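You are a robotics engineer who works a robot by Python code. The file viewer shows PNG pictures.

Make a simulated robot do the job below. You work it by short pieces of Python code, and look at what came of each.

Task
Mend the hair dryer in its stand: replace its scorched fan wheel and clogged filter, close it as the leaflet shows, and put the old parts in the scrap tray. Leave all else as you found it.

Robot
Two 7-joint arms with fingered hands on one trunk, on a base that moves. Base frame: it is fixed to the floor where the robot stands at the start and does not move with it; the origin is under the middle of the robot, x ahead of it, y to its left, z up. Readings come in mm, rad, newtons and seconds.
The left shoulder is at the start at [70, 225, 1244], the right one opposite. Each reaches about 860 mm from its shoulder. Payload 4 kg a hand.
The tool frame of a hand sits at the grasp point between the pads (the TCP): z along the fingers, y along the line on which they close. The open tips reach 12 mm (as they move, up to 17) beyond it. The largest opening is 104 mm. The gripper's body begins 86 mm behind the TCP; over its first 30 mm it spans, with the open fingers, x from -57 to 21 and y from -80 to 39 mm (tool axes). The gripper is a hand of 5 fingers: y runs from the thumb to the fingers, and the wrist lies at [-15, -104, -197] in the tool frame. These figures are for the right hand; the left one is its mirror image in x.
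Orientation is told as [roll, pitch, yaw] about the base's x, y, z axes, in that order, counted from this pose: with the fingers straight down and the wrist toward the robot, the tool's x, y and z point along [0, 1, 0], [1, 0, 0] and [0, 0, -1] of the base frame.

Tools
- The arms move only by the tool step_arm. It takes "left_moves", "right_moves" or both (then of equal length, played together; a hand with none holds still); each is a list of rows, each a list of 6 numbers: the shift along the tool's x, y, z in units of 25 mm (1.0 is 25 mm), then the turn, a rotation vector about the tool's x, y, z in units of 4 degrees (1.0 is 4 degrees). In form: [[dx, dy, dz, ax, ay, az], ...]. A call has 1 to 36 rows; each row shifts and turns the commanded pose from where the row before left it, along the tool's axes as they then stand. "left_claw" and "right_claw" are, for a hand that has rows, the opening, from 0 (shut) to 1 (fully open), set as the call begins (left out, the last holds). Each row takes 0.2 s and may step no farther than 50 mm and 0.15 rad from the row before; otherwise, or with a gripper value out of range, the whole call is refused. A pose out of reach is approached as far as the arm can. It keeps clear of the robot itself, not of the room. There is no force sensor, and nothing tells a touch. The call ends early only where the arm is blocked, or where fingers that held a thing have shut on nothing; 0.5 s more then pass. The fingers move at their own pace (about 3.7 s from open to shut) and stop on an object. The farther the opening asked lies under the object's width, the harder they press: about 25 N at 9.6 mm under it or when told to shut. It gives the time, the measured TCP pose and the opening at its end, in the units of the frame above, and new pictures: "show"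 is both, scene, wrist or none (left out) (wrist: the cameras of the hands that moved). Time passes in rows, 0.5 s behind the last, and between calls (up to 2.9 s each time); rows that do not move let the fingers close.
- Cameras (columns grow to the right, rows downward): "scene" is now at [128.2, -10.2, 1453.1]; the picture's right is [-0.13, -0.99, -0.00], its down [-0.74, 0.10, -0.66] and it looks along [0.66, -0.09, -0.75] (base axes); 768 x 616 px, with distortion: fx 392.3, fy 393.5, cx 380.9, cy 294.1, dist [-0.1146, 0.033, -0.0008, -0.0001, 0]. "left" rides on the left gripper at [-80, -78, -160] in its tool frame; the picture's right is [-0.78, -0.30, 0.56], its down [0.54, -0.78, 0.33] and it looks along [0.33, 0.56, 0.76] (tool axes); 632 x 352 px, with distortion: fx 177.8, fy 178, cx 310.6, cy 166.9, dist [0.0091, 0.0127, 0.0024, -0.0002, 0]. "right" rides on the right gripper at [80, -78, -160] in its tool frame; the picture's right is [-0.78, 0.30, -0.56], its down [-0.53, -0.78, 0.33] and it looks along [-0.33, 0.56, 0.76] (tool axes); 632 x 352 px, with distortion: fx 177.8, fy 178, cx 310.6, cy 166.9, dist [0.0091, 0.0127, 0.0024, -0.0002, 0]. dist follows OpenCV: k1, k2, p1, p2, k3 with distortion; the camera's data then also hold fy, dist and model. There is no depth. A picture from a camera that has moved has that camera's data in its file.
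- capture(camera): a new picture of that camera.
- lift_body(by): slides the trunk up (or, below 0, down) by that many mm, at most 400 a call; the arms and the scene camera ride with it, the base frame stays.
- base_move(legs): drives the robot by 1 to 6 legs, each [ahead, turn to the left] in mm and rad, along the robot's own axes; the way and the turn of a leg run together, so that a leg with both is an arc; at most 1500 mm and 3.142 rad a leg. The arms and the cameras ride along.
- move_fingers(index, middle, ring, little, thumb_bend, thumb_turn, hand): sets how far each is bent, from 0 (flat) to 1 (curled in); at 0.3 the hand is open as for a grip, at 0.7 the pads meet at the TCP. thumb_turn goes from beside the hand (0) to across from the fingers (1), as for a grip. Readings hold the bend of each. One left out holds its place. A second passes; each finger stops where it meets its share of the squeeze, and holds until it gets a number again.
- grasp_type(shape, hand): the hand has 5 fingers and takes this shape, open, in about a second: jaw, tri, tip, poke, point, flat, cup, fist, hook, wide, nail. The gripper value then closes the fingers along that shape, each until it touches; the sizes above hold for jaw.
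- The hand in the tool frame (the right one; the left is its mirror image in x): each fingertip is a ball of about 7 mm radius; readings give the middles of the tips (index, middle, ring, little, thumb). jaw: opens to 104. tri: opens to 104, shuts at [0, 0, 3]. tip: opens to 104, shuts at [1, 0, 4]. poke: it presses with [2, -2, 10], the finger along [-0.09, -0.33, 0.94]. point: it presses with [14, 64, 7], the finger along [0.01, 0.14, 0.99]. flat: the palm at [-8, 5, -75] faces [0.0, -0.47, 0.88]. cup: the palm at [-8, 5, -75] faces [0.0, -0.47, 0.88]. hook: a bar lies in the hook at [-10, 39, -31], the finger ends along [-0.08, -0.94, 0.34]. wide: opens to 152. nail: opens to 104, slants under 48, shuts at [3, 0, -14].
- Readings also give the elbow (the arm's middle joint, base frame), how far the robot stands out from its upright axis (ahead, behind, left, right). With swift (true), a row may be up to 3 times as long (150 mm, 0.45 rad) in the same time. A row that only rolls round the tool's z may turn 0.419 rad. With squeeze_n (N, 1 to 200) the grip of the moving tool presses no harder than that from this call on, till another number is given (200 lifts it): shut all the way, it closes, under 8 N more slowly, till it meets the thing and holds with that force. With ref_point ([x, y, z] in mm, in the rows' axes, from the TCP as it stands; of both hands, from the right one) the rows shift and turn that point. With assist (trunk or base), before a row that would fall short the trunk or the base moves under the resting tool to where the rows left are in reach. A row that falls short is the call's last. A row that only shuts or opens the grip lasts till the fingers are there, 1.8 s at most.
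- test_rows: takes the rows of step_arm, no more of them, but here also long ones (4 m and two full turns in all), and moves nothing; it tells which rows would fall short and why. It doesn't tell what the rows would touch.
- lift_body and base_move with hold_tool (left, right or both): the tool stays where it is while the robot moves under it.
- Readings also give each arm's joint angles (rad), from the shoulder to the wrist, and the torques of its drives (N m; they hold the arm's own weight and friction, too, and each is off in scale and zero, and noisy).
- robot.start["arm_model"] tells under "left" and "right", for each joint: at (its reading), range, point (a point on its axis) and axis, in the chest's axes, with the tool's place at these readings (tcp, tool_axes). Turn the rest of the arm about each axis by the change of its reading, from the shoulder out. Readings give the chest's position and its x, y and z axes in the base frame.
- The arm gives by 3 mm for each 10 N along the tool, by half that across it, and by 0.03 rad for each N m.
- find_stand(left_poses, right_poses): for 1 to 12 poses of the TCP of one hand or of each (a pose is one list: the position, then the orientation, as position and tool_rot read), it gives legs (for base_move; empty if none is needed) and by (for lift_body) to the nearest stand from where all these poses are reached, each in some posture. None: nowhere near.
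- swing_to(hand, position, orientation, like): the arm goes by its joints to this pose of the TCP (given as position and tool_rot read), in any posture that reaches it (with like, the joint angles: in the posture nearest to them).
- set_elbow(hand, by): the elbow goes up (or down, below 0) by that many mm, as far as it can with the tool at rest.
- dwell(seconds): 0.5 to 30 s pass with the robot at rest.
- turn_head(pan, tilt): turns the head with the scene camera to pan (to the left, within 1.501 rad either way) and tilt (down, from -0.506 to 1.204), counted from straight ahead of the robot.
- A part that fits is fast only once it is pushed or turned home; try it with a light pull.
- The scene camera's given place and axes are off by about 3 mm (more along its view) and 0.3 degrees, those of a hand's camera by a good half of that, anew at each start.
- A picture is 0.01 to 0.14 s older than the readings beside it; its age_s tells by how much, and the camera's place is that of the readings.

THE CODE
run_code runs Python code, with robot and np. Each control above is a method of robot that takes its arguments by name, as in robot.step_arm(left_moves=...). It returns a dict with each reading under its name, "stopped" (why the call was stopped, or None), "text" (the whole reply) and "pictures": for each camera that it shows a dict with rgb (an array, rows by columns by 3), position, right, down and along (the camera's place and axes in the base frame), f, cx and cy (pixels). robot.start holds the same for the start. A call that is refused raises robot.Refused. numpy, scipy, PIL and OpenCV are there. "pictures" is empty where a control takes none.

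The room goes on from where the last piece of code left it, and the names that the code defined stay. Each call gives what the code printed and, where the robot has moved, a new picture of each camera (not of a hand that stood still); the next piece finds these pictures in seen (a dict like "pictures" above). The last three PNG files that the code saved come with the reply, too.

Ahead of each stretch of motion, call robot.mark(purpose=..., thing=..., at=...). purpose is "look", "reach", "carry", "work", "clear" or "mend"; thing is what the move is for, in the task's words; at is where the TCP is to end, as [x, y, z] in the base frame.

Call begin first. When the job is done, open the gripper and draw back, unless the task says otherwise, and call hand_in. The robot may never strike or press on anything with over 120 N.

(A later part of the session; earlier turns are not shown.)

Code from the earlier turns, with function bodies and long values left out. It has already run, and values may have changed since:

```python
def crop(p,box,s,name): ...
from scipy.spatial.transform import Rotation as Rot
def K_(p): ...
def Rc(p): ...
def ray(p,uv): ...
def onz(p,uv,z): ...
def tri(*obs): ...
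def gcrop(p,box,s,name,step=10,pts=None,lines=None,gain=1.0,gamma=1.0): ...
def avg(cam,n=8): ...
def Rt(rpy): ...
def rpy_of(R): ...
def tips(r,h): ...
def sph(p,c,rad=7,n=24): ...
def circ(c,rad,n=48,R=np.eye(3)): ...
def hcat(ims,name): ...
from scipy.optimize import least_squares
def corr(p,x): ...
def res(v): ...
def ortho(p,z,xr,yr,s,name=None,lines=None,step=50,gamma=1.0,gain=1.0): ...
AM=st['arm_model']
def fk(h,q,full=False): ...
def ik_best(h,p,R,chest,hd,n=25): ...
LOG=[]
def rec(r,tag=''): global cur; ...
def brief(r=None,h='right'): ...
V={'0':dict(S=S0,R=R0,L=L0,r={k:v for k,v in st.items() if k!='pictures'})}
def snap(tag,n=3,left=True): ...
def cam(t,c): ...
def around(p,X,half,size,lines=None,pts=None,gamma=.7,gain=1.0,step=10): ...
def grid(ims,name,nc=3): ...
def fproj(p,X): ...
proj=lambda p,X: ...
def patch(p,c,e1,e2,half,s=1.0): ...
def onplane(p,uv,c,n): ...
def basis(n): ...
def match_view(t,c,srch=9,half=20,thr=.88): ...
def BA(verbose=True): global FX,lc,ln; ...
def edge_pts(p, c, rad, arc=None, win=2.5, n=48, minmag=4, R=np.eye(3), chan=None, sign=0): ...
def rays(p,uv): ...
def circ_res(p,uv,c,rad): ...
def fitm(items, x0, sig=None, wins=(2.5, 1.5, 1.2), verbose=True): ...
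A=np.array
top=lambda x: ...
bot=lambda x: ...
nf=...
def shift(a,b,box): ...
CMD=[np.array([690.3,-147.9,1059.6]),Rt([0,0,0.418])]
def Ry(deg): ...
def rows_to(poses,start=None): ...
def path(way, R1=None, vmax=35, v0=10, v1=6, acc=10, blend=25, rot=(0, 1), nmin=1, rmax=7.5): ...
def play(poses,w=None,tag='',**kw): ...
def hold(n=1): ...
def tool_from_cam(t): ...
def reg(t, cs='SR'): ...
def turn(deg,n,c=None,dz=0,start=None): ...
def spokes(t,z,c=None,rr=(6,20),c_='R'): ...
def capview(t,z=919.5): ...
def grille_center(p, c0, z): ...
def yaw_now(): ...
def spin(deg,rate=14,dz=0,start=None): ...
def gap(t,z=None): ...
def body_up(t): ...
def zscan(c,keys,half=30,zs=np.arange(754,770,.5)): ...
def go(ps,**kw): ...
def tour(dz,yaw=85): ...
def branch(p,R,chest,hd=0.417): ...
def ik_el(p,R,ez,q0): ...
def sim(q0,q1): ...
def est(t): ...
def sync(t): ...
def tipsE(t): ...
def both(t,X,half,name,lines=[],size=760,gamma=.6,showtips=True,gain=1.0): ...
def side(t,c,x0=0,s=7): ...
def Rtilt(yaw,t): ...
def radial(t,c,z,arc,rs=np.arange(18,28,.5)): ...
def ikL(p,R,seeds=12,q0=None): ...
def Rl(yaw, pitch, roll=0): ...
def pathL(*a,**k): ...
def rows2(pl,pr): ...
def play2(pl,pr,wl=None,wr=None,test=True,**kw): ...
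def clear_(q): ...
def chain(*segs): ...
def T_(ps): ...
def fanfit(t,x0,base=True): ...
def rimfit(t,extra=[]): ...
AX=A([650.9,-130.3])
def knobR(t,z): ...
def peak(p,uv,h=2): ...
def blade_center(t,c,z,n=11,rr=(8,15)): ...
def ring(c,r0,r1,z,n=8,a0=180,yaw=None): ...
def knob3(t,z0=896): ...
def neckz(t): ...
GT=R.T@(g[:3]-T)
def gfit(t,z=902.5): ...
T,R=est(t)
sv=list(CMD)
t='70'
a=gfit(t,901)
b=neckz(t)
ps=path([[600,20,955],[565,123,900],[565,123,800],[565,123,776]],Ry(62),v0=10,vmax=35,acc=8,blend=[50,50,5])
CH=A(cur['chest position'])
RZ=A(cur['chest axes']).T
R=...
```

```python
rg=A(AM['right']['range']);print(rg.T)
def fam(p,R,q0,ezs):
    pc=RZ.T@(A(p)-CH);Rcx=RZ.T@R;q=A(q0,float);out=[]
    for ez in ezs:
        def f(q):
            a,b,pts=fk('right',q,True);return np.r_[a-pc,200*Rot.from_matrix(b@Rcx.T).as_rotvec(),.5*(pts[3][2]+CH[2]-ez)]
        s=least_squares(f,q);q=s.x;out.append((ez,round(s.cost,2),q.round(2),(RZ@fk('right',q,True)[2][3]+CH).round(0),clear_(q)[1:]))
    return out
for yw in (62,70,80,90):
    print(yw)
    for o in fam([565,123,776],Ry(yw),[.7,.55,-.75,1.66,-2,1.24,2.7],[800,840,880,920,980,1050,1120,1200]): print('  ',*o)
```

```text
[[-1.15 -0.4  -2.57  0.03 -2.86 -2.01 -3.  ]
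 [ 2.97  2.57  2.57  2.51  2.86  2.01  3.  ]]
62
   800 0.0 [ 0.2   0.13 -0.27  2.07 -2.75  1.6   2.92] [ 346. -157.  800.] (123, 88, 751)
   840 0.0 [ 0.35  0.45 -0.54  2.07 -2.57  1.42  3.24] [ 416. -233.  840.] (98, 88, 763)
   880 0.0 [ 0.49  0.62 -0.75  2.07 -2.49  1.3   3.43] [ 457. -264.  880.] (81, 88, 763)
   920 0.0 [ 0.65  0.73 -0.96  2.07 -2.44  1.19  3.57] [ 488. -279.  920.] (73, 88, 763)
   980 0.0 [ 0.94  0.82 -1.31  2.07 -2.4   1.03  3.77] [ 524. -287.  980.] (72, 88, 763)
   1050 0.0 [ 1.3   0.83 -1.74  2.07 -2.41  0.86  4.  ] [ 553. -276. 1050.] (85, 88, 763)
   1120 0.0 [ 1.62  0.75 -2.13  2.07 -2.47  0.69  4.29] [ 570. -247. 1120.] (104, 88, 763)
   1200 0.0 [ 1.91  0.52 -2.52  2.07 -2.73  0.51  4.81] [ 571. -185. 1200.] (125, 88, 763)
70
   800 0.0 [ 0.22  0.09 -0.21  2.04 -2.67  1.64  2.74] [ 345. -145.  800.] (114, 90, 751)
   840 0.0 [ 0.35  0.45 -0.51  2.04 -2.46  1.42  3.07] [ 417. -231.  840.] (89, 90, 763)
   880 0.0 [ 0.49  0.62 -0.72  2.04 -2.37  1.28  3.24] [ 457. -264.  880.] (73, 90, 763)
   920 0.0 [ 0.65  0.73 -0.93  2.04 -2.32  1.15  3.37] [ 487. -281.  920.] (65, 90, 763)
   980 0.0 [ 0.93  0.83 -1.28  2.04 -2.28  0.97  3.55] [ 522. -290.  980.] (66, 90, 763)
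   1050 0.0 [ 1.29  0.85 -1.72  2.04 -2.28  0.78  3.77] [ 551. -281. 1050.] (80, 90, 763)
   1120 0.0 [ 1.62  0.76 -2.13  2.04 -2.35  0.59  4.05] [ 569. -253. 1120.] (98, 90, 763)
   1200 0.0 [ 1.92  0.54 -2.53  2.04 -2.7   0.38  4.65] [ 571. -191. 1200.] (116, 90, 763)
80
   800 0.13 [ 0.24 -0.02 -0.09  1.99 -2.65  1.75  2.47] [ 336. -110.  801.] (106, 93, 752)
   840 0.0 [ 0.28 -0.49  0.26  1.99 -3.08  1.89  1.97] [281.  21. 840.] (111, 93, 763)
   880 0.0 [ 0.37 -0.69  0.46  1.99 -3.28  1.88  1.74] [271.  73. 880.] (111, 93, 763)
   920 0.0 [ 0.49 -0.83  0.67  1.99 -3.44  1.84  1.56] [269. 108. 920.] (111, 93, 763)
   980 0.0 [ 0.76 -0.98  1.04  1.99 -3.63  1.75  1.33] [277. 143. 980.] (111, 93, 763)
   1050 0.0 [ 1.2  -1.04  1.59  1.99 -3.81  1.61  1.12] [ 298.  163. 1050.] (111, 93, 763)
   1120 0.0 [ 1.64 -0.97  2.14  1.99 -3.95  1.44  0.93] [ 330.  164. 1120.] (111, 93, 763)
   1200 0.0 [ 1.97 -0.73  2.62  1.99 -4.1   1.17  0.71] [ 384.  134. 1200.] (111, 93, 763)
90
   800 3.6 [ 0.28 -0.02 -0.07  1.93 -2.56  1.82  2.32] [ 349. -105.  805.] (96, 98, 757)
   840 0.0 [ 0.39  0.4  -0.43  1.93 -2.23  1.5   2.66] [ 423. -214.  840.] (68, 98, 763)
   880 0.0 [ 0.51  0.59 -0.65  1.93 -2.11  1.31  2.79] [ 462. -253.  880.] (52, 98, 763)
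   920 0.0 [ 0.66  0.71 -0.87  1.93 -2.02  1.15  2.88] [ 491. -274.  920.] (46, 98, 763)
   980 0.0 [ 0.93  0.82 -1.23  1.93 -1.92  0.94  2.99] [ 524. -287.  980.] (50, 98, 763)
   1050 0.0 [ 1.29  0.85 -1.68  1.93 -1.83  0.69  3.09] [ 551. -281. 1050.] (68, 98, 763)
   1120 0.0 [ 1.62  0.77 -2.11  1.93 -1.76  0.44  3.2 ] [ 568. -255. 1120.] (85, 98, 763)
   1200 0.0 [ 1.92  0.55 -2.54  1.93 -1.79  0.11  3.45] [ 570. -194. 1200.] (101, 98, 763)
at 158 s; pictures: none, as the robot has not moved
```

```python
CH0=CH.copy()
def sweep(p,R,dz,q0,n=70):
    # walk the self-motion from q0 both ways
    pc=RZ.T@(A(p)-CH0-[0,0,dz]);Rcx=RZ.T@R
    def e(q):
        a,b=fk('right',q,True)[:2];return np.r_[a-pc,200*Rot.from_matrix(b@Rcx.T).as_rotvec()]
    def J(q):
        e0=e(q);return np.array([(e(q+1e-5*d)-e0)/1e-5 for d in np.eye(7)]).T
    def sol(q):
        for _ in range(30):
            e0=e(q)
            if np.linalg.norm(e0)<1e-2:break
            d=-np.linalg.pinv(J(q))@e0;q=q+d*min(1,.2/np.abs(d).max())
        return q
    qs=sol(A(q0,float));out=[]
    for sg in (1,-1):
        q=qs.copy();v=None;L=[]
        for k in range(n):
            nv=np.linalg.svd(J(q))[2][-1];nv=nv*(np.sign(nv[0])*sg if v is None else np.sign(nv@v));v=nv;L.append(q.copy());q=sol(q+.07*v)
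            if min((q-rg[:,0]).min(),(rg[:,1]-q).min())<-.8:break
        out=(L[::-1]+out) if sg<0 else L
    return [q for q in out if min((q-rg[:,0]).min(),(rg[:,1]-q).min())>.11]
def elb(q,dz=0): return RZ@fk('right',q,True)[2][3]+CH0+[0,0,dz]
def edge_d(q,dz):
    P=fk('right',q,True)[2]@RZ.T+CH0+[0,0,dz];e=P[3];return np.hypot(max(437-e[0],0),max(e[2]-760,0))
for dz in (0,60,125):
    for yw in (62,68,75):
        S=sweep([565,123,776],Ry(yw),dz,[.3,.3,-.4,2,-2.5,1.5,2.8])
        print(dz,yw,len(S),[(elb(q,dz).round(0).tolist(),int(edge_d(q,dz)),q[[4,5,6]].round(2).tolist()) for q in (S[:1]+S[-1:])])
for tt,r in LOG:
    if 15<r['time_s']<58: print(r['time_s'],np.degrees(r['right_tool_rot'][2]).round(0),r['right_elbow'],r['right_joint angles'],r['chest position'][2],r['right_width'],r.get('cmd',[None])[0])
```

```text
0 62 0 []
0 68 6 [([328.0, -123.0, 797.0], 115, [-2.75, 1.67, 2.69]), ([365.0, -174.0, 807.0], 86, [-2.62, 1.58, 2.88])]
0 75 13 [([322.0, -96.0, 800.0], 122, [-2.74, 1.75, 2.49]), ([397.0, -206.0, 824.0], 75, [-2.45, 1.51, 2.88])]
60 62 0 []
60 68 8 [([308.0, -146.0, 851.0], 158, [-2.74, 1.47, 2.65]), ([354.0, -204.0, 866.0], 134, [-2.61, 1.36, 2.88])]
60 75 15 [([296.0, -109.0, 853.0], 168, [-2.75, 1.57, 2.4]), ([390.0, -231.0, 886.0], 134, [-2.45, 1.29, 2.86])]
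125 62 1 [([315.0, -195.0, 920.0], 200, [-2.74, 1.18, 2.85]), ([315.0, -195.0, 920.0], 200, [-2.74, 1.18, 2.85])]
125 68 10 [([289.0, -153.0, 914.0], 213, [-2.74, 1.28, 2.56]), ([351.0, -223.0, 933.0], 193, [-2.6, 1.13, 2.87])]
125 75 18 [([279.0, -117.0, 915.0], 221, [-2.74, 1.39, 2.3]), ([396.0, -250.0, 959.0], 203, [-2.43, 1.05, 2.87])]
15.6 148.0 [552.6, -256.8, 1337.2] [-1.115, 2.431, 0.185, 1.414, -0.168, 1.143, 0.648] 1243.6 49.2 [ 650.32 -129.31  910.  ]
17.0 175.0 [565.6, -210.8, 1334.5] [-1.159, 2.56, 0.195, 1.365, -0.311, 1.274, 0.374] 1243.4 49.2 [ 650.29 -129.54  910.  ]
17.8 175.0 [565.0, -220.9, 1334.4] [-1.159, 2.522, 0.25, 1.37, -0.37, 1.295, 0.417] 1244.0 49.2 [ 650.29 -129.54  916.  ]
18.5 175.0 [566.6, -212.4, 1336.4] [-1.162, 2.56, 0.197, 1.358, -0.311, 1.279, 0.374] 1245.5 49.2 [ 651.2 -129.6  909. ]
22.8 -15.0 [517.9, -330.8, 1330.6] [-1.007, 2.168, 0.332, 2.201, 0.644, -1.082, 2.248] 1242.3 77.6 [ 651.2 -129.6  909. ]
24.7 -15.0 [517.9, -330.8, 1330.6] [-1.007, 2.168, 0.332, 2.199, 0.641, -1.08, 2.246] 1242.6 51.6 [ 651.2 -129.6  909. ]
28.4 85.0 [499.2, -350.3, 1348.4] [-0.829, 2.143, 0.016, 1.784, 0.002, 0.456, 1.293] 1243.1 50.2 [ 651.2 -129.6  912. ]
29.4 85.0 [495.1, -353.6, 1355.2] [-0.799, 2.147, -0.003, 1.792, 0.002, 0.463, 1.3] 1243.1 50.1 [ 650.8 -129.6  918. ]
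31.6 167.0 [560.1, -247.9, 1327.6] [-1.162, 2.447, 0.309, 1.372, -0.386, 1.286, 0.539] 1242.8 50.1 [ 650.8 -129.6  915. ]
32.3 167.0 [563.1, -236.9, 1329.8] [-1.161, 2.489, 0.248, 1.367, -0.319, 1.264, 0.494] 1243.2 50.1 [ 651.  -129.8  910. ]
36.5 -15.0 [516.2, -342.5, 1326.2] [-1.011, 2.138, 0.36, 2.21, 0.644, -1.107, 2.211] 1244.0 76.2 [ 651.  -129.8  912.5]
40.8 90.0 [503.6, -346.4, 1352.2] [-0.831, 2.166, 0.01, 1.758, 0.017, 0.527, 1.225] 1244.2 51.0 [ 651.  -129.8  917. ]
42.9 166.0 [558.4, -243.4, 1330.7] [-1.154, 2.457, 0.284, 1.37, -0.356, 1.281, 0.538] 1244.2 51.0 [ 651.  -129.8  918. ]
43.6 166.0 [561.0, -243.9, 1328.4] [-1.161, 2.459, 0.284, 1.368, -0.354, 1.276, 0.538] 1244.0 51.2 [ 651.  -129.8  914.5]
48.3 -15.0 [515.4, -342.4, 1322.4] [-1.011, 2.135, 0.363, 2.208, 0.649, -1.103, 2.206] 1244.1 74.9 [ 651.  -129.8  914. ]
52.6 90.0 [502.2, -335.4, 1361.1] [-0.819, 2.206, -0.019, 1.761, 0.084, 0.532, 1.183] 1244.1 50.6 [ 651.  -129.8  920. ]
54.1 90.0 [491.3, -334.4, 1384.9] [-0.705, 2.238, -0.087, 1.792, 0.086, 0.569, 1.222] 1244.1 50.4 [ 650.2 -129.8  950. ]
56.0 90.0 [493.5, -335.9, 1378.8] [-0.74, 2.231, 0.0, 2.307, 0.113, 0.03, 1.22] 1244.1 50.8 [510. -48. 930.]
57.3 90.0 [533.8, -289.1, 1355.6] [-0.986, 2.337, 0.3, 2.339, 0.188, -0.176, 1.281] 1244.1 50.2 [488.  15. 920.]
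at 158 s; pictures: none, as the robot has not moved
```

```python
for dz in (0,60,125,200):
    o=[]
    for yw in (-60,-30,0,20,30,40,50,60,150,160,170,180,190,200,215):
        # continue from the present posture
        q=A(cur['right_joint angles']);pc=RZ.T@(A([*AX,910])-CH0-[0,0,dz])
        for y in np.linspace(85,yw,6):
            Rcx=RZ.T@Ry(y);q0=q.copy()
            def f(q):
                a,b=fk('right',q,True)[:2];return np.r_[a-pc,200*Rot.from_matrix(b@Rcx.T).as_rotvec(),.5*(q-q0),30*np.maximum(0,q-rg[:,1]+.12),30*np.maximum(0,rg[:,0]+.12-q)]
            s=least_squares(f,q,max_nfev=40);q=s.x
        m=min((q-rg[:,0]).min(),(rg[:,1]-q).min());print(dz,yw,round(np.linalg.norm(s.fun[:6]),1),round(m,2),q.round(2),elb(q,dz).round(0))
```

```text
0 -60 7.7 -0.98 [ 0.53  0.17  0.04  2.12 -3.84  2.35  3.89] [ 441. -136.  846.]
0 -30 6.2 -0.69 [ 0.44  0.15  0.18  2.27 -3.55  2.18  3.52] [ 418. -142.  831.]
0 0 3.3 -0.25 [ 0.4   0.19  0.34  2.31 -3.11  2.1   3.19] [ 411. -163.  827.]
0 20 1.4 -0.08 [ 0.39  0.25  0.43  2.27 -2.8   2.09  3.  ] [ 415. -183.  830.]
0 30 1.1 -0.05 [ 0.36  0.35  0.44  2.23 -2.58  2.05  2.98] [ 416. -218.  836.]
0 40 0.7 0.04 [ 0.31  0.49  0.41  2.18 -2.34  1.97  2.96] [ 415. -263.  849.]
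0 50 0.1 0.11 [ 0.28  0.6   0.39  2.12 -2.15  1.9   2.89] [ 416. -296.  865.]
0 60 0.0 0.12 [ 0.15  0.96  0.25  2.05 -1.81  1.55  2.88] [ 406. -388.  938.]
0 150 0.0 0.12 [ 1.15  1.11 -1.01  1.49 -1.12  1.89  1.41] [ 508. -360. 1062.]
0 160 0.0 0.12 [ 1.38  1.11 -1.33  1.47 -1.06  1.89  1.23] [ 518. -352. 1090.]
0 170 0.0 0.12 [ 1.57  1.07 -1.61  1.45 -1.01  1.89  1.06] [ 526. -342. 1117.]
0 180 0.0 0.12 [ 1.72  1.02 -1.82  1.45 -0.99  1.89  0.88] [ 533. -330. 1141.]
0 190 0.0 0.12 [ 1.83  0.97 -1.98  1.47 -0.99  1.89  0.72] [ 538. -317. 1160.]
0 200 0.0 0.12 [ 1.89  0.93 -2.09  1.49 -1.01  1.89  0.57] [ 542. -306. 1175.]
0 215 0.0 0.12 [ 1.96  0.88 -2.18  1.55 -1.08  1.89  0.37] [ 544. -294. 1191.]
60 -60 8.4 -1.0 [ 0.38  0.06  0.11  2.1  -3.87  2.16  3.95] [ 389. -120.  878.]
60 -30 6.8 -0.72 [ 0.29  0.03  0.24  2.25 -3.58  1.96  3.52] [ 360. -125.  866.]
60 0 3.3 -0.28 [ 0.24  0.1   0.38  2.28 -3.14  1.89  3.16] [ 355. -154.  863.]
60 20 0.7 0.04 [ 0.22  0.18  0.45  2.24 -2.83  1.89  2.95] [ 362. -184.  866.]
60 30 0.0 0.12 [ 0.2   0.27  0.46  2.2  -2.64  1.88  2.88] [ 366. -212.  872.]
60 40 0.0 0.12 [ 0.15  0.44  0.41  2.15 -2.39  1.8   2.88] [ 369. -267.  888.]
60 50 0.0 0.12 [ 0.07  0.68  0.33  2.09 -2.13  1.61  2.88] [ 371. -338.  927.]
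60 60 0.0 0.12 [-0.11  1.24  0.11  2.03 -1.71  1.08  2.88] [ 387. -440. 1071.]
60 150 0.0 0.12 [ 0.88  1.04 -0.78  1.47 -1.28  1.89  1.36] [ 499. -351. 1074.]
60 160 0.0 0.12 [ 1.06  1.05 -1.05  1.44 -1.22  1.89  1.2 ] [ 512. -346. 1100.]
60 170 0.0 0.12 [ 1.24  1.05 -1.3   1.43 -1.18  1.89  1.04] [ 523. -338. 1123.]
60 180 0.0 0.12 [ 1.39  1.02 -1.52  1.43 -1.16  1.89  0.88] [ 533. -329. 1144.]
60 190 0.0 0.12 [ 1.51  0.99 -1.69  1.44 -1.16  1.89  0.73] [ 540. -319. 1162.]
60 200 0.0 0.12 [ 1.59  0.96 -1.82  1.47 -1.18  1.89  0.59] [ 546. -309. 1177.]
60 215 0.0 0.12 [ 1.67  0.92 -1.94  1.52 -1.25  1.89  0.4 ] [ 551. -299. 1192.]
125 -60 9.4 -1.02 [ 0.25 -0.04  0.17  2.03 -3.86  1.95  4.02] [ 341. -108.  927.]
125 -30 7.8 -0.79 [ 0.19 -0.19  0.37  2.18 -3.66  1.65  3.44] [302. -76. 926.]
125 0 3.6 -0.31 [ 0.1  -0.01  0.42  2.21 -3.17  1.65  3.1 ] [ 302. -139.  916.]
125 20 0.7 0.04 [ 0.06  0.15  0.44  2.17 -2.82  1.66  2.93] [ 311. -195.  919.]
125 30 0.0 0.12 [ 0.03  0.28  0.41  2.13 -2.62  1.63  2.88] [ 318. -237.  928.]
125 40 0.0 0.12 [-0.03  0.49  0.34  2.08 -2.38  1.52  2.88] [ 327. -301.  954.]
125 50 0.0 0.12 [-0.11  0.79  0.21  2.02 -2.11  1.3   2.88] [ 344. -376. 1012.]
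125 60 0.0 0.17 [-0.12  1.24 -0.07  1.96 -1.77  0.9   2.83] [ 384. -439. 1131.]
125 150 0.0 0.12 [ 0.68  0.93 -0.61  1.4  -1.46  1.89  1.27] [ 487. -336. 1092.]
125 160 0.0 0.12 [ 0.82  0.96 -0.83  1.38 -1.41  1.89  1.12] [ 502. -333. 1115.]
125 170 0.0 0.12 [ 0.96  0.97 -1.06  1.36 -1.37  1.89  0.98] [ 515. -327. 1135.]
125 180 0.0 0.12 [ 1.09  0.96 -1.25  1.36 -1.35  1.89  0.84] [ 526. -320. 1154.]
125 190 0.0 0.12 [ 1.2   0.95 -1.42  1.37 -1.35  1.89  0.7 ] [ 535. -312. 1169.]
125 200 0.0 0.12 [ 1.28  0.93 -1.55  1.4  -1.37  1.89  0.57] [ 542. -304. 1182.]
125 215 0.0 0.12 [ 1.37  0.9  -1.69  1.46 -1.43  1.89  0.39] [ 549. -296. 1196.]
200 -60 11.3 -1.06 [ 0.17 -0.2   0.32  1.91 -3.92  1.64  4.04] [ 296.  -71. 1001.]
200 -30 9.1 -0.83 [ 0.17 -0.41  0.58  2.04 -3.69  1.29  3.32] [ 266.  -19. 1017.]
200 0 3.7 -0.32 [ 0.02 -0.12  0.48  2.07 -3.18  1.38  3.03] [ 261. -119.  989.]
200 20 0.7 0.04 [-0.06  0.14  0.4   2.03 -2.82  1.39  2.91] [ 271. -206.  991.]
200 30 0.0 0.12 [-0.11  0.31  0.33  2.   -2.62  1.34  2.88] [ 282. -261. 1005.]
200 40 0.0 0.12 [-0.16  0.56  0.21  1.95 -2.38  1.22  2.88] [ 302. -329. 1039.]
200 50 0.0 0.12 [-0.18  0.89  0.01  1.89 -2.12  0.98  2.88] [ 340. -398. 1108.]
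200 60 0.0 0.28 [-0.1   1.09 -0.19  1.83 -1.86  0.82  2.72] [ 374. -422. 1161.]
200 150 0.0 0.2 [ 0.59  0.85 -0.61  1.27 -1.58  1.8   1.13] [ 478. -319. 1138.]
200 160 0.0 0.13 [ 0.65  0.82 -0.67  1.24 -1.63  1.88  1.  ] [ 487. -307. 1140.]
200 170 0.0 0.12 [ 0.74  0.83 -0.84  1.23 -1.6   1.89  0.87] [ 501. -303. 1155.]
200 180 0.0 0.12 [ 0.84  0.84 -1.01  1.23 -1.58  1.89  0.74] [ 512. -298. 1170.]
200 190 0.0 0.12 [ 0.92  0.84 -1.16  1.24 -1.58  1.89  0.61] [ 522. -293. 1182.]
200 200 0.0 0.12 [ 0.99  0.84 -1.28  1.26 -1.59  1.89  0.49] [ 529. -288. 1193.]
200 215 0.0 0.12 [ 1.06  0.83 -1.41  1.33 -1.65  1.89  0.32] [ 536. -283. 1204.]
at 158 s; pictures: none, as the robot has not moved
```

```python
r=rec(robot.lift_body(by=125,hold_tool='right'));brief();print(r['left_position'])
t='71';snap(t,3,False);reg(t);print(est(t)[0],np.degrees(cur['right_tool_rot']))
sync(t)
nf2=fitm([(cam(t,'S'),top,(95,265),[1,0,-1]),(cam(t,'S'),top,(-60,60),[0,-1,-1]),(cam(t,'R'),top,(95,265),[1,0,-1]),(cam('70','S'),top,(95,265),[1,0,-1])],[564.3,122,773.5,24.3],sig=[3,3,1,.3],wins=(2,1.2,1))
for yw in (62,65,68):
    ps=path([[600,20,955],[565,123,900],[565,123,800],[565,123,776]],Ry(yw),v0=10,vmax=35,acc=8,blend=[50,50,5])
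    print(yw,len(ps),T_(ps))
ortho(cam(t,'S'),780,(500,620),(60,180),7,'c.png',lines=[circ(nf2[:3],nf2[3])],step=20)
```

```text
t 160.0 stopped None pos [646.9, -118.8, 949.8] rot [0.002, -0.004, 1.489] w 101.0 tri
 tips [[8.5, 57.3, 2.3], [-9.0, 59.0, 4.1], [-24.9, -7.3, -56.0], [-36.8, -7.6, -61.9], [-0.5, -59.5, 2.7]] bend [0.31, 0.3, 0.95, 0.96, 0.31, 0.97]
 q [0.157, 1.182, -0.161, 1.847, -1.482, 1.215, 2.332] tau [6.68, 11.6, 6.74, 2.38, 0.4, -0.65, -0.01] elbow [413.6, -419.9, 1119.0] chest [98.1, 20.5, 1242.1]
[520.6, 298.7, 1049.1]
71 S 24 [-0.02  0.01  0.02 -0.01  0.   -0.01] 0.5
71 R 8 [-0.05 -0.14  0.47  0.02 -0.02  0.02] 0.8
[ 647.15 -119.31  950.23] [ 0.11 -0.23 85.31]
sync [-0.85  0.69  0.23]
[564.57 121.65 773.54  24.15] [(23, 0.05), (17, 0.06), (23, 0.07), (23, 0.07)]
62 14 every row is in reach
65 14 every row is in reach
68 14 every row is in reach
at 160 s; pictures: scene, left, c.png
```

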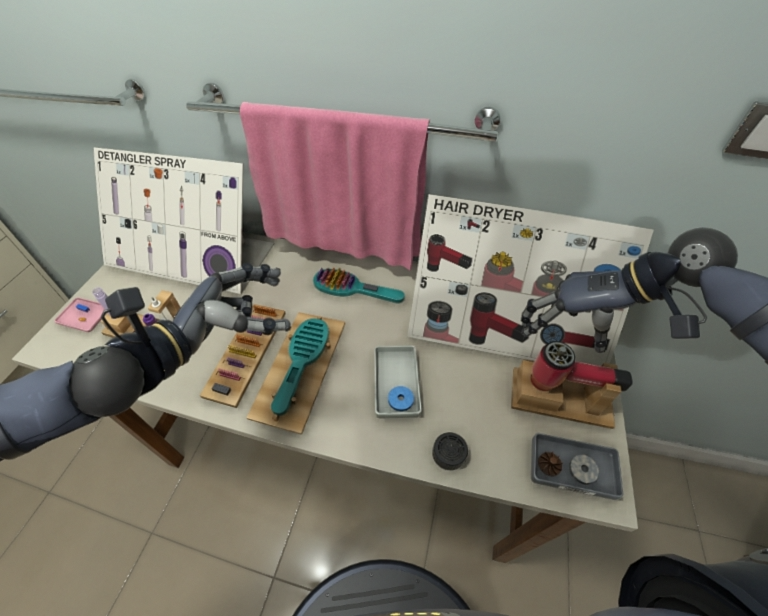

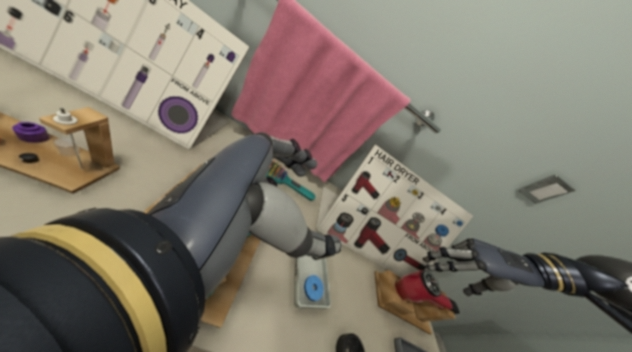

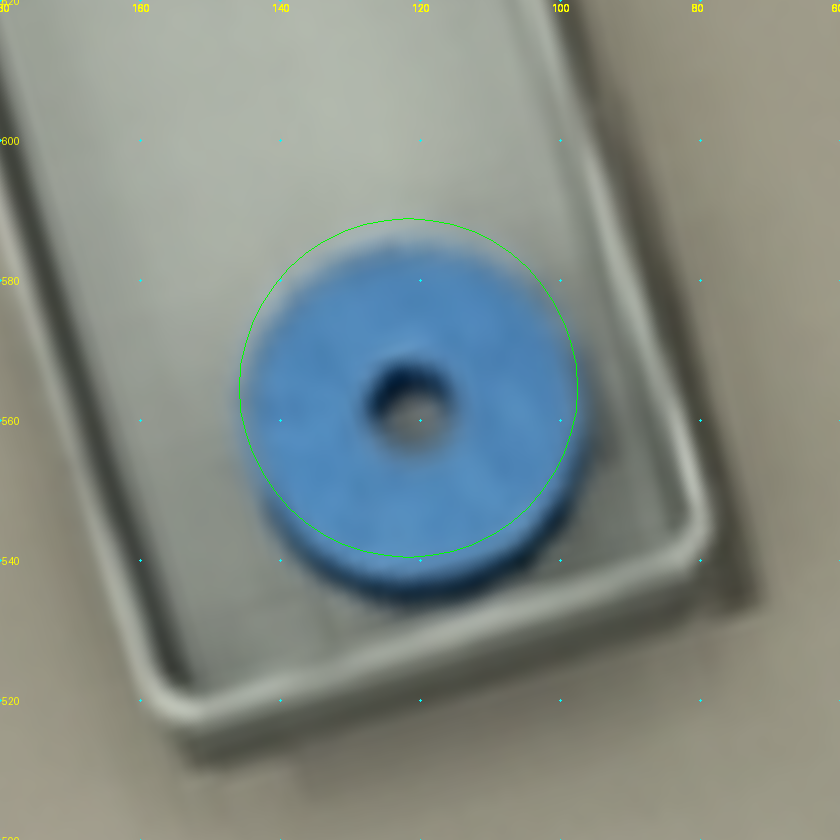

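```python
ps=path([[600,20,955],[565.4,123.4,900],[565.4,123.4,797]],Ry(65),v0=10,vmax=35,acc=8,blend=[50,50])
go(ps,w=54)
t='72';snap(t,3,True);reg(t);print(est(t)[0],tipsE(t)[[0,1,4]])
def ffit(t,x0,sig=[3,3,1,.2]): return fitm([(cam(t,'S'),top,(60,300),[1,0,-1]),(cam(t,'S'),top,(-50,50),[0,-1,-1]),(cam(t,'R'),top,(95,265),[1,0,-1])],x0,sig=sig,wins=(2,1.2,1))
f=ffit(t,nf2)
tp=tipsE(t)
both(t,[564,120,780],55,'a.png',lines=[circ(f[:3],f[3])]+[circ([p[0],p[1],773],7.3) for p in tp[[0,1,4]]],gamma=.8)
around(cam(t,'L'),A([564,120,790]),70,700).save('b.png')
print(np.linalg.norm(tp[[0,1,4],:2]-f[:2],axis=1))
```

```text
t 163.7 stopped None pos [565.2, 124.4, 798.0] rot [0.001, 0.001, 1.134] w 53.8 tri
 tips [[9.4, 34.1, 4.6], [-8.9, 33.8, 4.3], [-24.9, -7.3, -56.0], [-36.8, -7.6, -61.9], [0.0, -35.4, 3.0]] bend [0.49, 0.49, 0.95, 0.96, 0.49, 1.0]
 q [0.119, 0.264, -0.387, 1.854, -2.674, 1.229, 2.88] tau [7.38, 0.6, 2.19, 6.87, 0.07, -0.71, 0.04] elbow [336.5, -207.8, 926.5] chest [97.4, 21.1, 1243.6]
 rows 13 cmd [565.4 123.4 797. ] meas-cmd [-0.2  1.   1. ] [-0.03  0.08 -0.03]
72 S 31 [-0.06  0.02 -0.06 -0.01  0.    0.  ] 0.8
72 R few 1
[565.08 123.95 798.91] [[571.01 158.82 794.3 ]
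 [587.46 150.79 794.56]
 [550.07  91.89 795.95]]
[564.51 121.81 774.72  24.34] [(26, 0.17), (12, 0.12), (23, 0.13)]
[37.58 36.97 33.22]
at 164 s; pictures: scene, right, a.png, b.png
```

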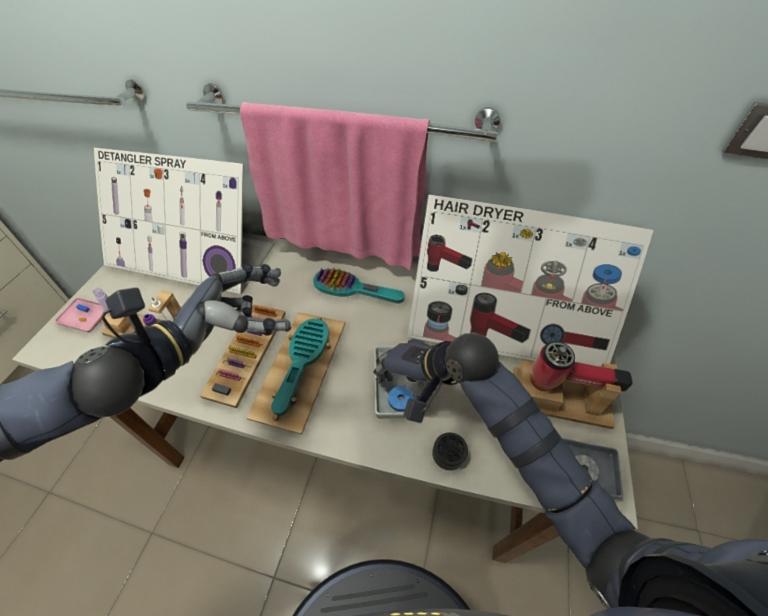

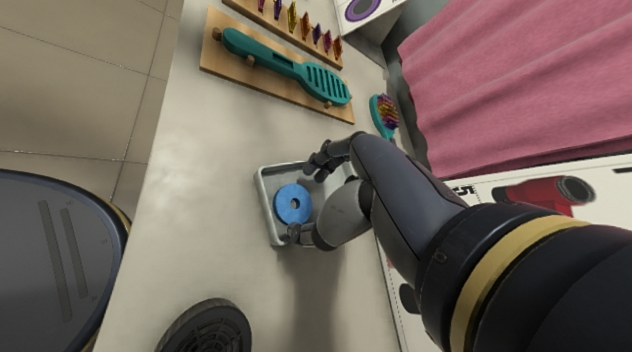

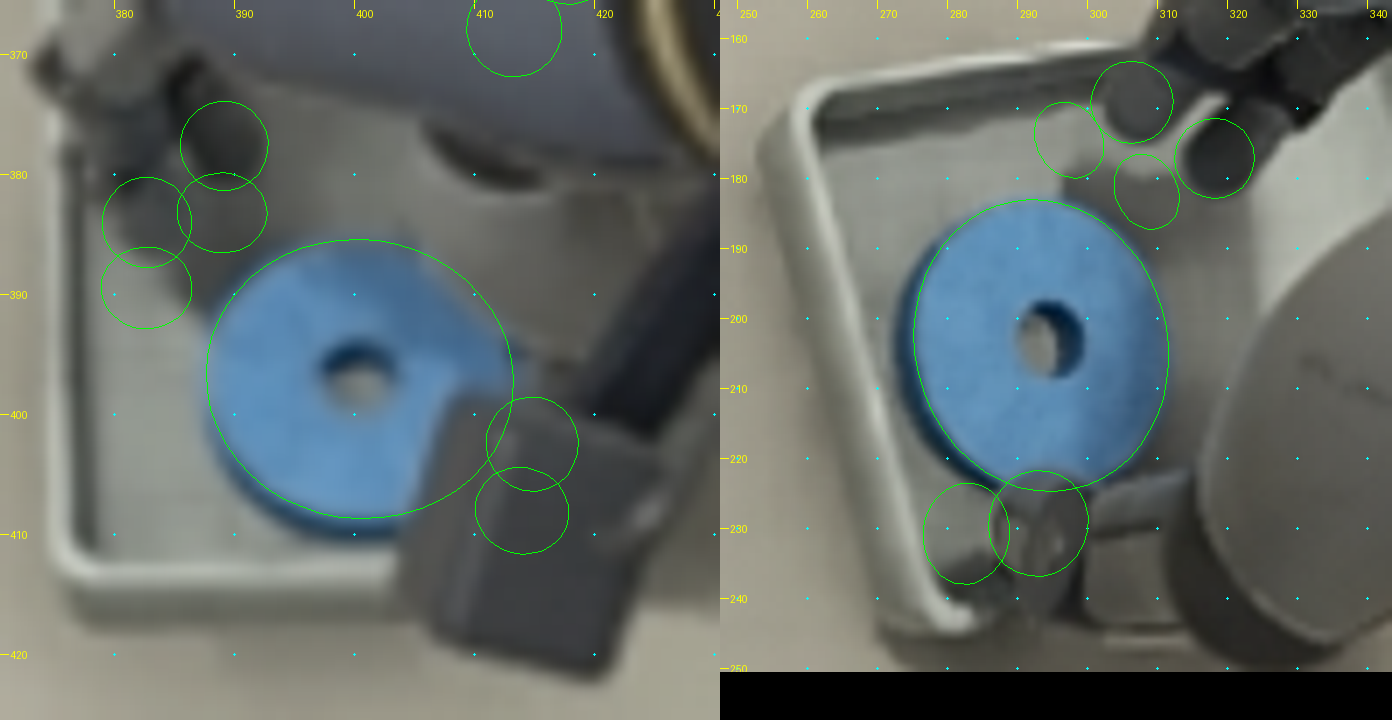

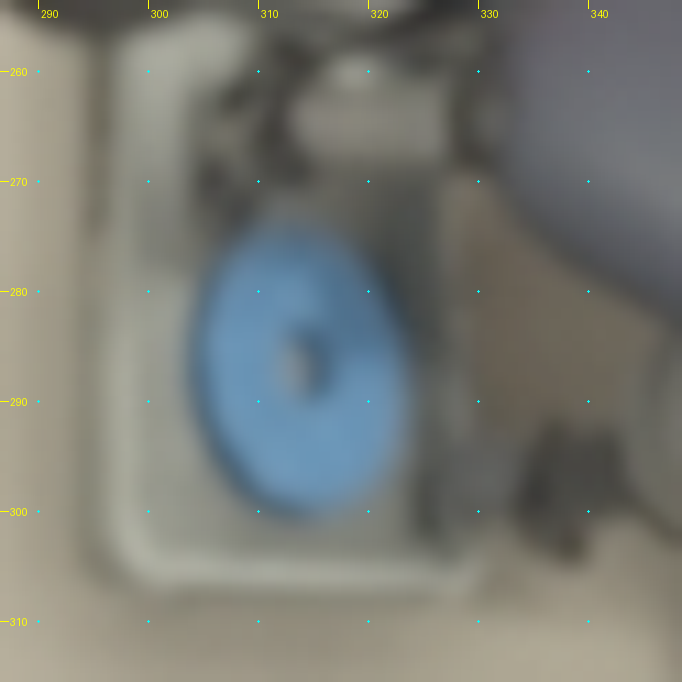

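```python
go(path([[565.5,123.5,785],[565.6,123.6,774.6]],Rtilt(65,1.3),v0=6,vmax=7,v1=2.5,acc=3,rot=(0,.6)))
t='73';snap(t,3,False);reg(t);print(est(t)[0],tipsE(t)[[0,1,4]])
f=fitm([(cam(t,'R'),top,(95,265),[1,0,-1]),(cam(t,'R'),top,(-80,0),[0,-1,-1])],nf2,sig=[3,3,.3,.2],wins=(2,1.2,1))
tp=tipsE(t)
both(t,[564,120,775],55,'a.png',lines=[circ(f[:3],f[3])],gamma=.8)
print(np.linalg.norm(tp[[0,1,4],:2]-f[:2],axis=1))
```

```text
t 164.8 stopped None pos [565.2, 124.0, 776.6] rot [0.004, -0.021, 1.134] w 53.8 tri
 tips [[9.4, 34.1, 4.6], [-8.9, 33.8, 4.3], [-24.9, -7.3, -56.0], [-36.8, -7.6, -61.9], [0.0, -35.4, 3.0]] bend [0.49, 0.49, 0.95, 0.96, 0.49, 1.0]
 q [0.089, 0.26, -0.387, 1.803, -2.67, 1.141, 2.841] tau [7.26, 1.19, 1.81, 5.89, 0.03, -0.57, 0.03] elbow [326.0, -207.6, 926.5] chest [97.2, 21.2, 1243.6]
 rows 4 cmd [565.6 123.6 774.6] meas-cmd [-0.4  0.4  2. ] [ 0.01  0.25 -0.02]
73 S 32 [-0.06 -0.01 -0.14 -0.01  0.    0.  ] 1.6
73 R few 1
[565.2  124.09 776.87] [[571.18 159.04 772.98]
 [587.62 150.99 773.21]
 [550.19  92.1  773.16]]
[565.94 121.98 773.57  24.21] [(18, 0.13), (9, 0.33)]
[37.42 36.21 33.78]
at 165 s; pictures: scene, right, a.png
```

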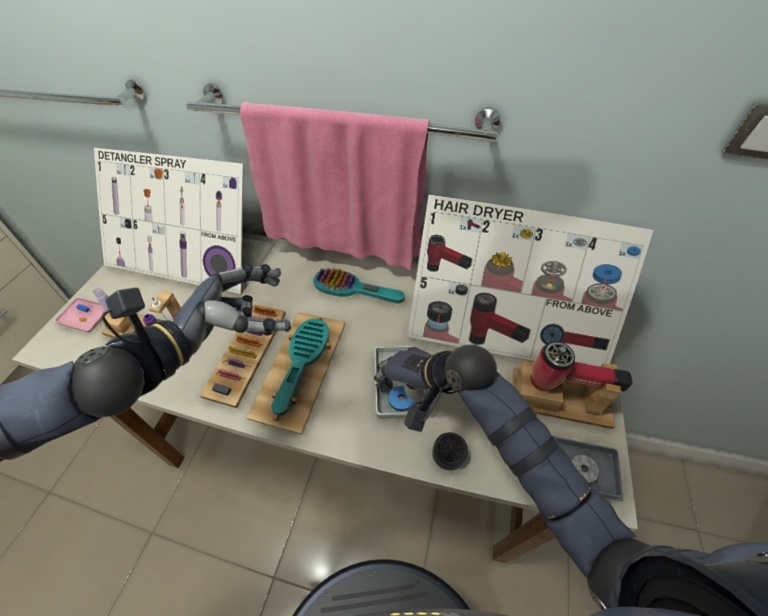

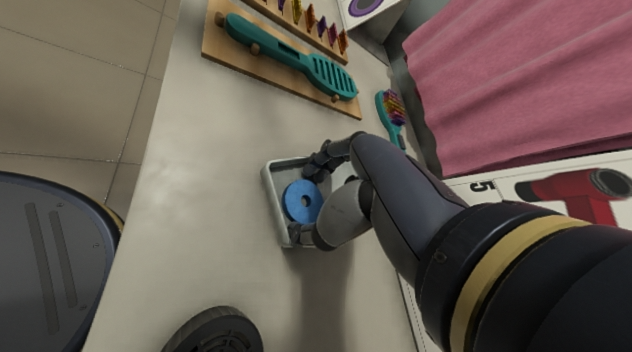

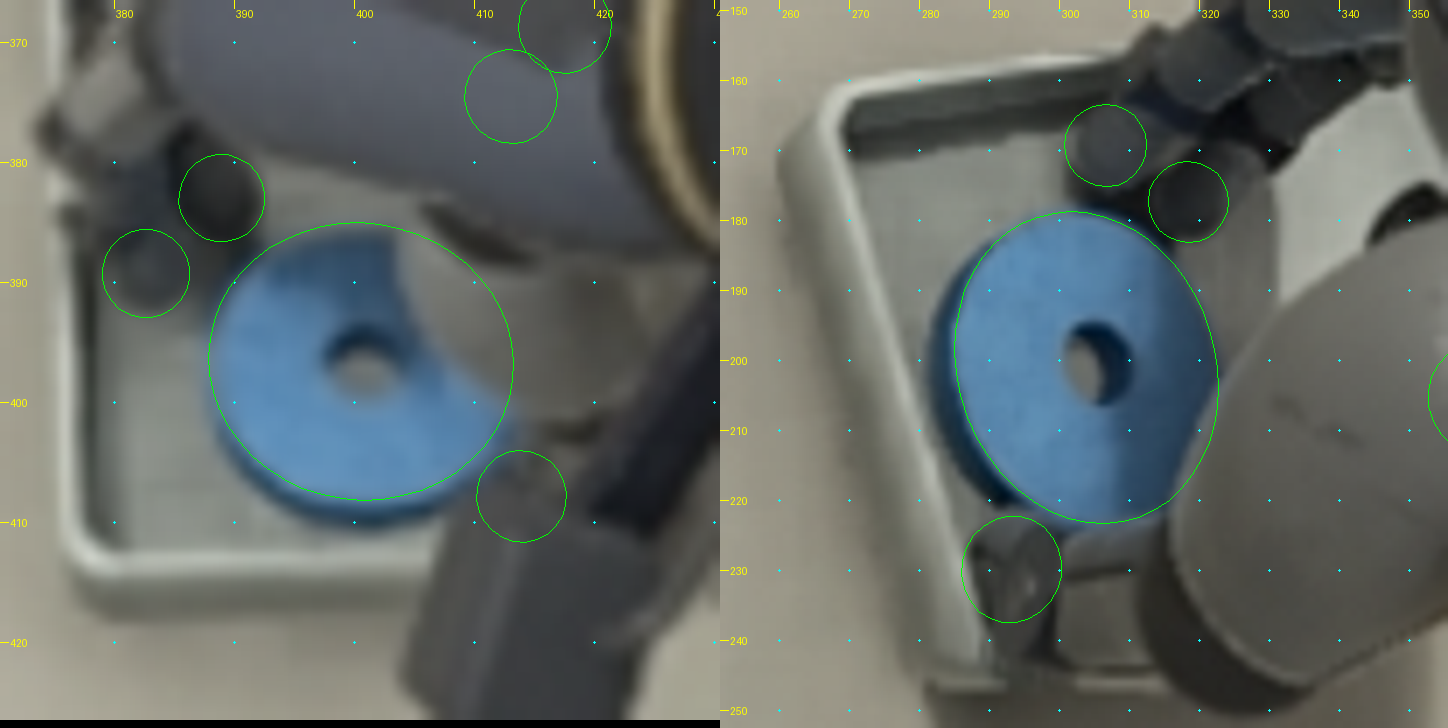

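```python
play(hold(1),w=0,squeeze_n=8)
t='74';snap(t,3,True);reg(t);print(est(t)[0],tipsE(t)[[0,1,4]])
f=fitm([(cam(t,'R'),top,(95,265),[1,0,-1]),(cam(t,'R'),top,(-80,0),[0,-1,-1]),(cam(t,'S'),top,(-60,30),[0,-1,-1]),(cam(t,'S'),top,(-140,-70),[1,0,-1])],nf2,sig=[3,3,2,.2],wins=(2,1.2,1))
tp=tipsE(t)
both(t,[564,120,775],55,'a.png',lines=[circ(f[:3],f[3])],gamma=.8)
print(np.linalg.norm(tp[[0,1,4],:2]-f[:2],axis=1));T,R=est(t);FT=R.T@(f[:3]-T);print(FT)
```

```text
t 166.4 stopped None pos [565.3, 124.0, 776.8] rot [0.002, -0.02, 1.134] w 40.2 tri
 tips [[9.6, 26.2, 4.2], [-8.8, 27.3, 4.4], [-24.4, -6.9, -60.9], [-35.8, -7.3, -66.7], [0.0, -29.5, 3.0]] bend [0.55, 0.54, 0.99, 1.0, 0.54, 1.0]
 q [0.091, 0.26, -0.387, 1.803, -2.67, 1.141, 2.841] tau [6.66, 1.7, 1.84, 6.35, 0.17, -0.81, 0.01] elbow [326.0, -207.6, 926.5] chest [97.2, 21.2, 1243.6]
 rows 1 cmd [565.6 123.6 774.6] meas-cmd [-0.3  0.4  2.2] [-0.09  0.17 -0.02]
74 S 32 [-0.05 -0.02 -0.09 -0.01 -0.    0.  ] 1.6
74 R few 1
[565.37 124.11 777.04] [[567.82 151.98 773.38]
 [584.95 145.17 773.16]
 [552.88  97.46 773.46]]
[565.78 122.13 775.43  24.11] [(15, 0.18), (11, 0.3), (13, 0.2), (10, 0.28)]
[29.92 29.98 27.84]
[-1.21 -1.65  1.57]
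at 166 s; pictures: scene, right, a.png
```

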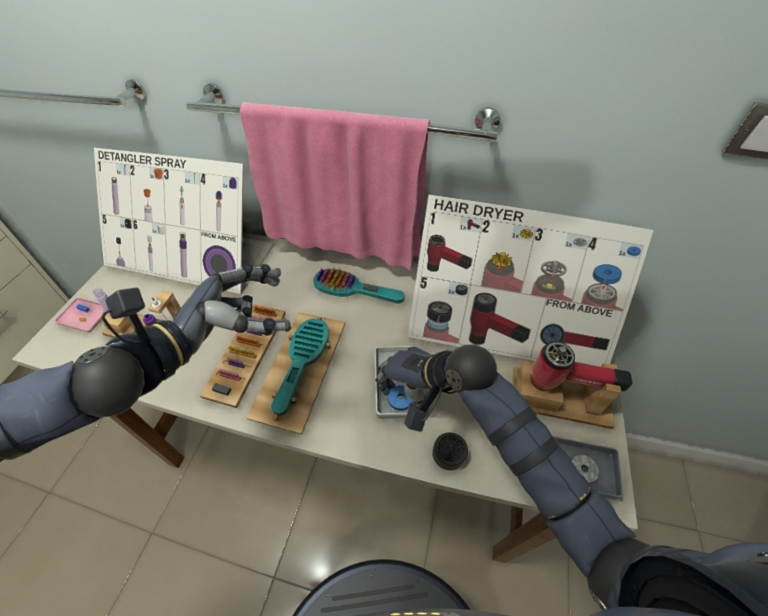

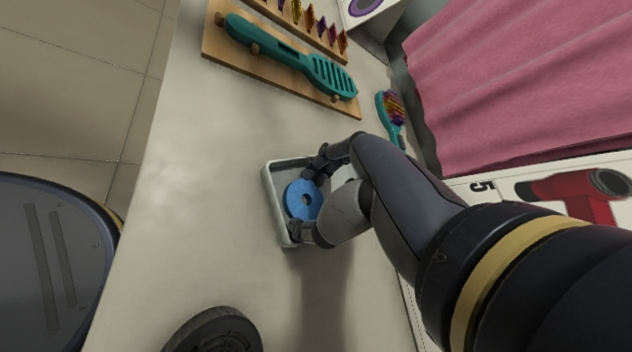

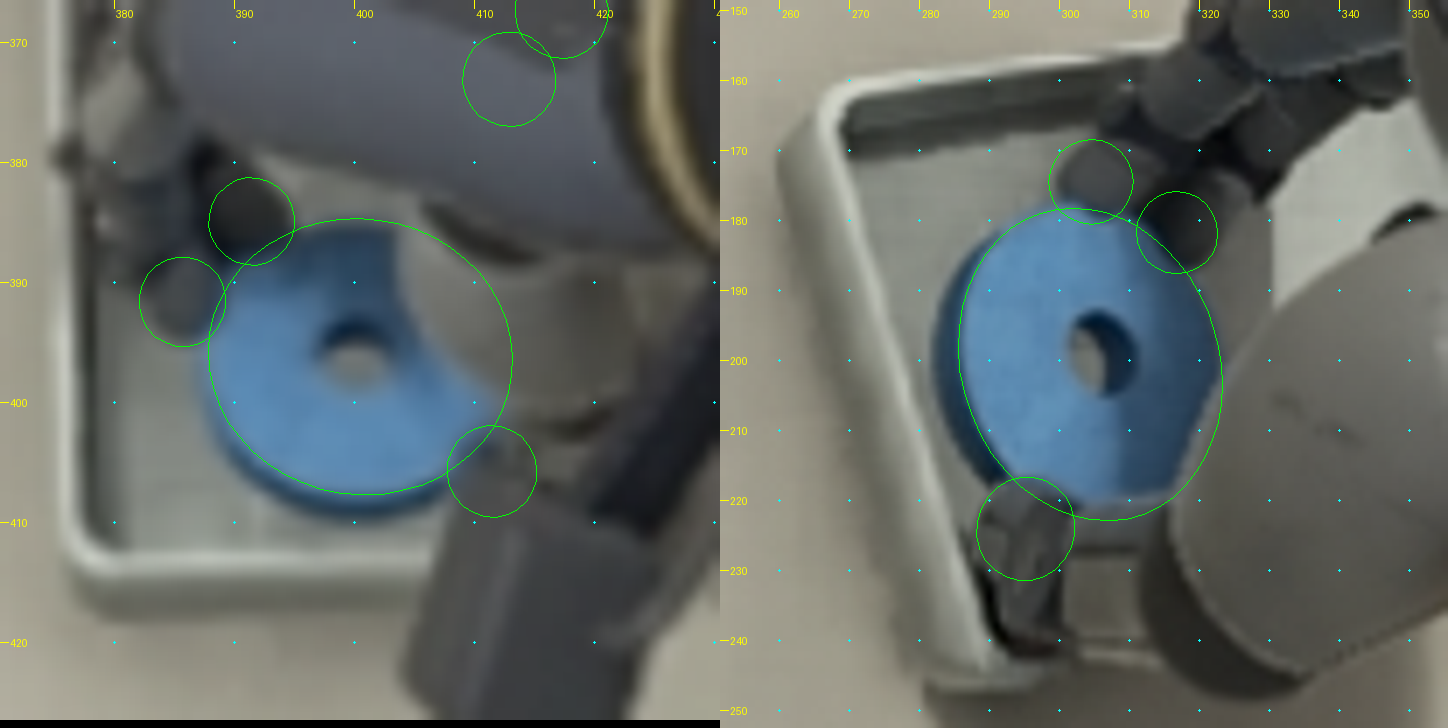

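```python
robot.mark(purpose='carry',thing='new filter',at=[651,-129,914])
go(path([[565.6,123.6,805]],v0=5,vmax=12,v1=10,acc=4))
t='75';snap(t,3,True);reg(t);print(est(t)[0],tipsE(t)[[0,1,4]])
T,R=est(t);c=T+R@FT
print(shift(V['74']['R'],V['75']['R'],(294,188,316,212)))
both(t,c,55,'a.png',lines=[circ(c,24.2)],gamma=.8)
around(cam(t,'L'),c,60,700,lines=[circ(c,24.2)]).save('b.png')
ps=path([[565.6,123.6,900],[595,30,960],[651,-129,958],[651,-129,935]],Rtilt(85,1.3),v0=10,vmax=35,v1=4,acc=8,blend=[45,50,20],rot=(0,.8))
print(len(ps),T_(ps))
```

```text
t 167.7 stopped None pos [564.0, 125.5, 806.9] rot [0.002, -0.021, 1.134] w 40.2 tri
 tips [[9.6, 26.2, 4.2], [-8.8, 27.3, 4.4], [-26.6, -4.6, -65.5], [-37.2, -5.2, -70.2], [0.0, -29.5, 3.0]] bend [0.55, 0.54, 1.0, 1.0, 0.54, 1.0]
 q [0.11, 0.26, -0.374, 1.878, -2.67, 1.229, 2.871] tau [8.18, 1.13, 2.29, 6.46, 0.19, -0.71, 0.03] elbow [334.1, -206.7, 926.8] chest [97.3, 21.2, 1243.6]
 rows 4 cmd [565.6 123.6 805. ] meas-cmd [-1.6  1.9  1.9] [-0.04  0.14 -0.02]
75 S 31 [-0.04  0.01 -0.02 -0.01  0.    0.  ] 0.8
75 R few 1
[564.84 124.13 806.29] [[567.28 152.   802.65]
 [584.41 145.21 802.44]
 [552.36  97.47 802.68]]
(0.953, array([-0.42,  0.25]))
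14 every row is in reach
at 168 s; pictures: scene, right, a.png, b.png
```

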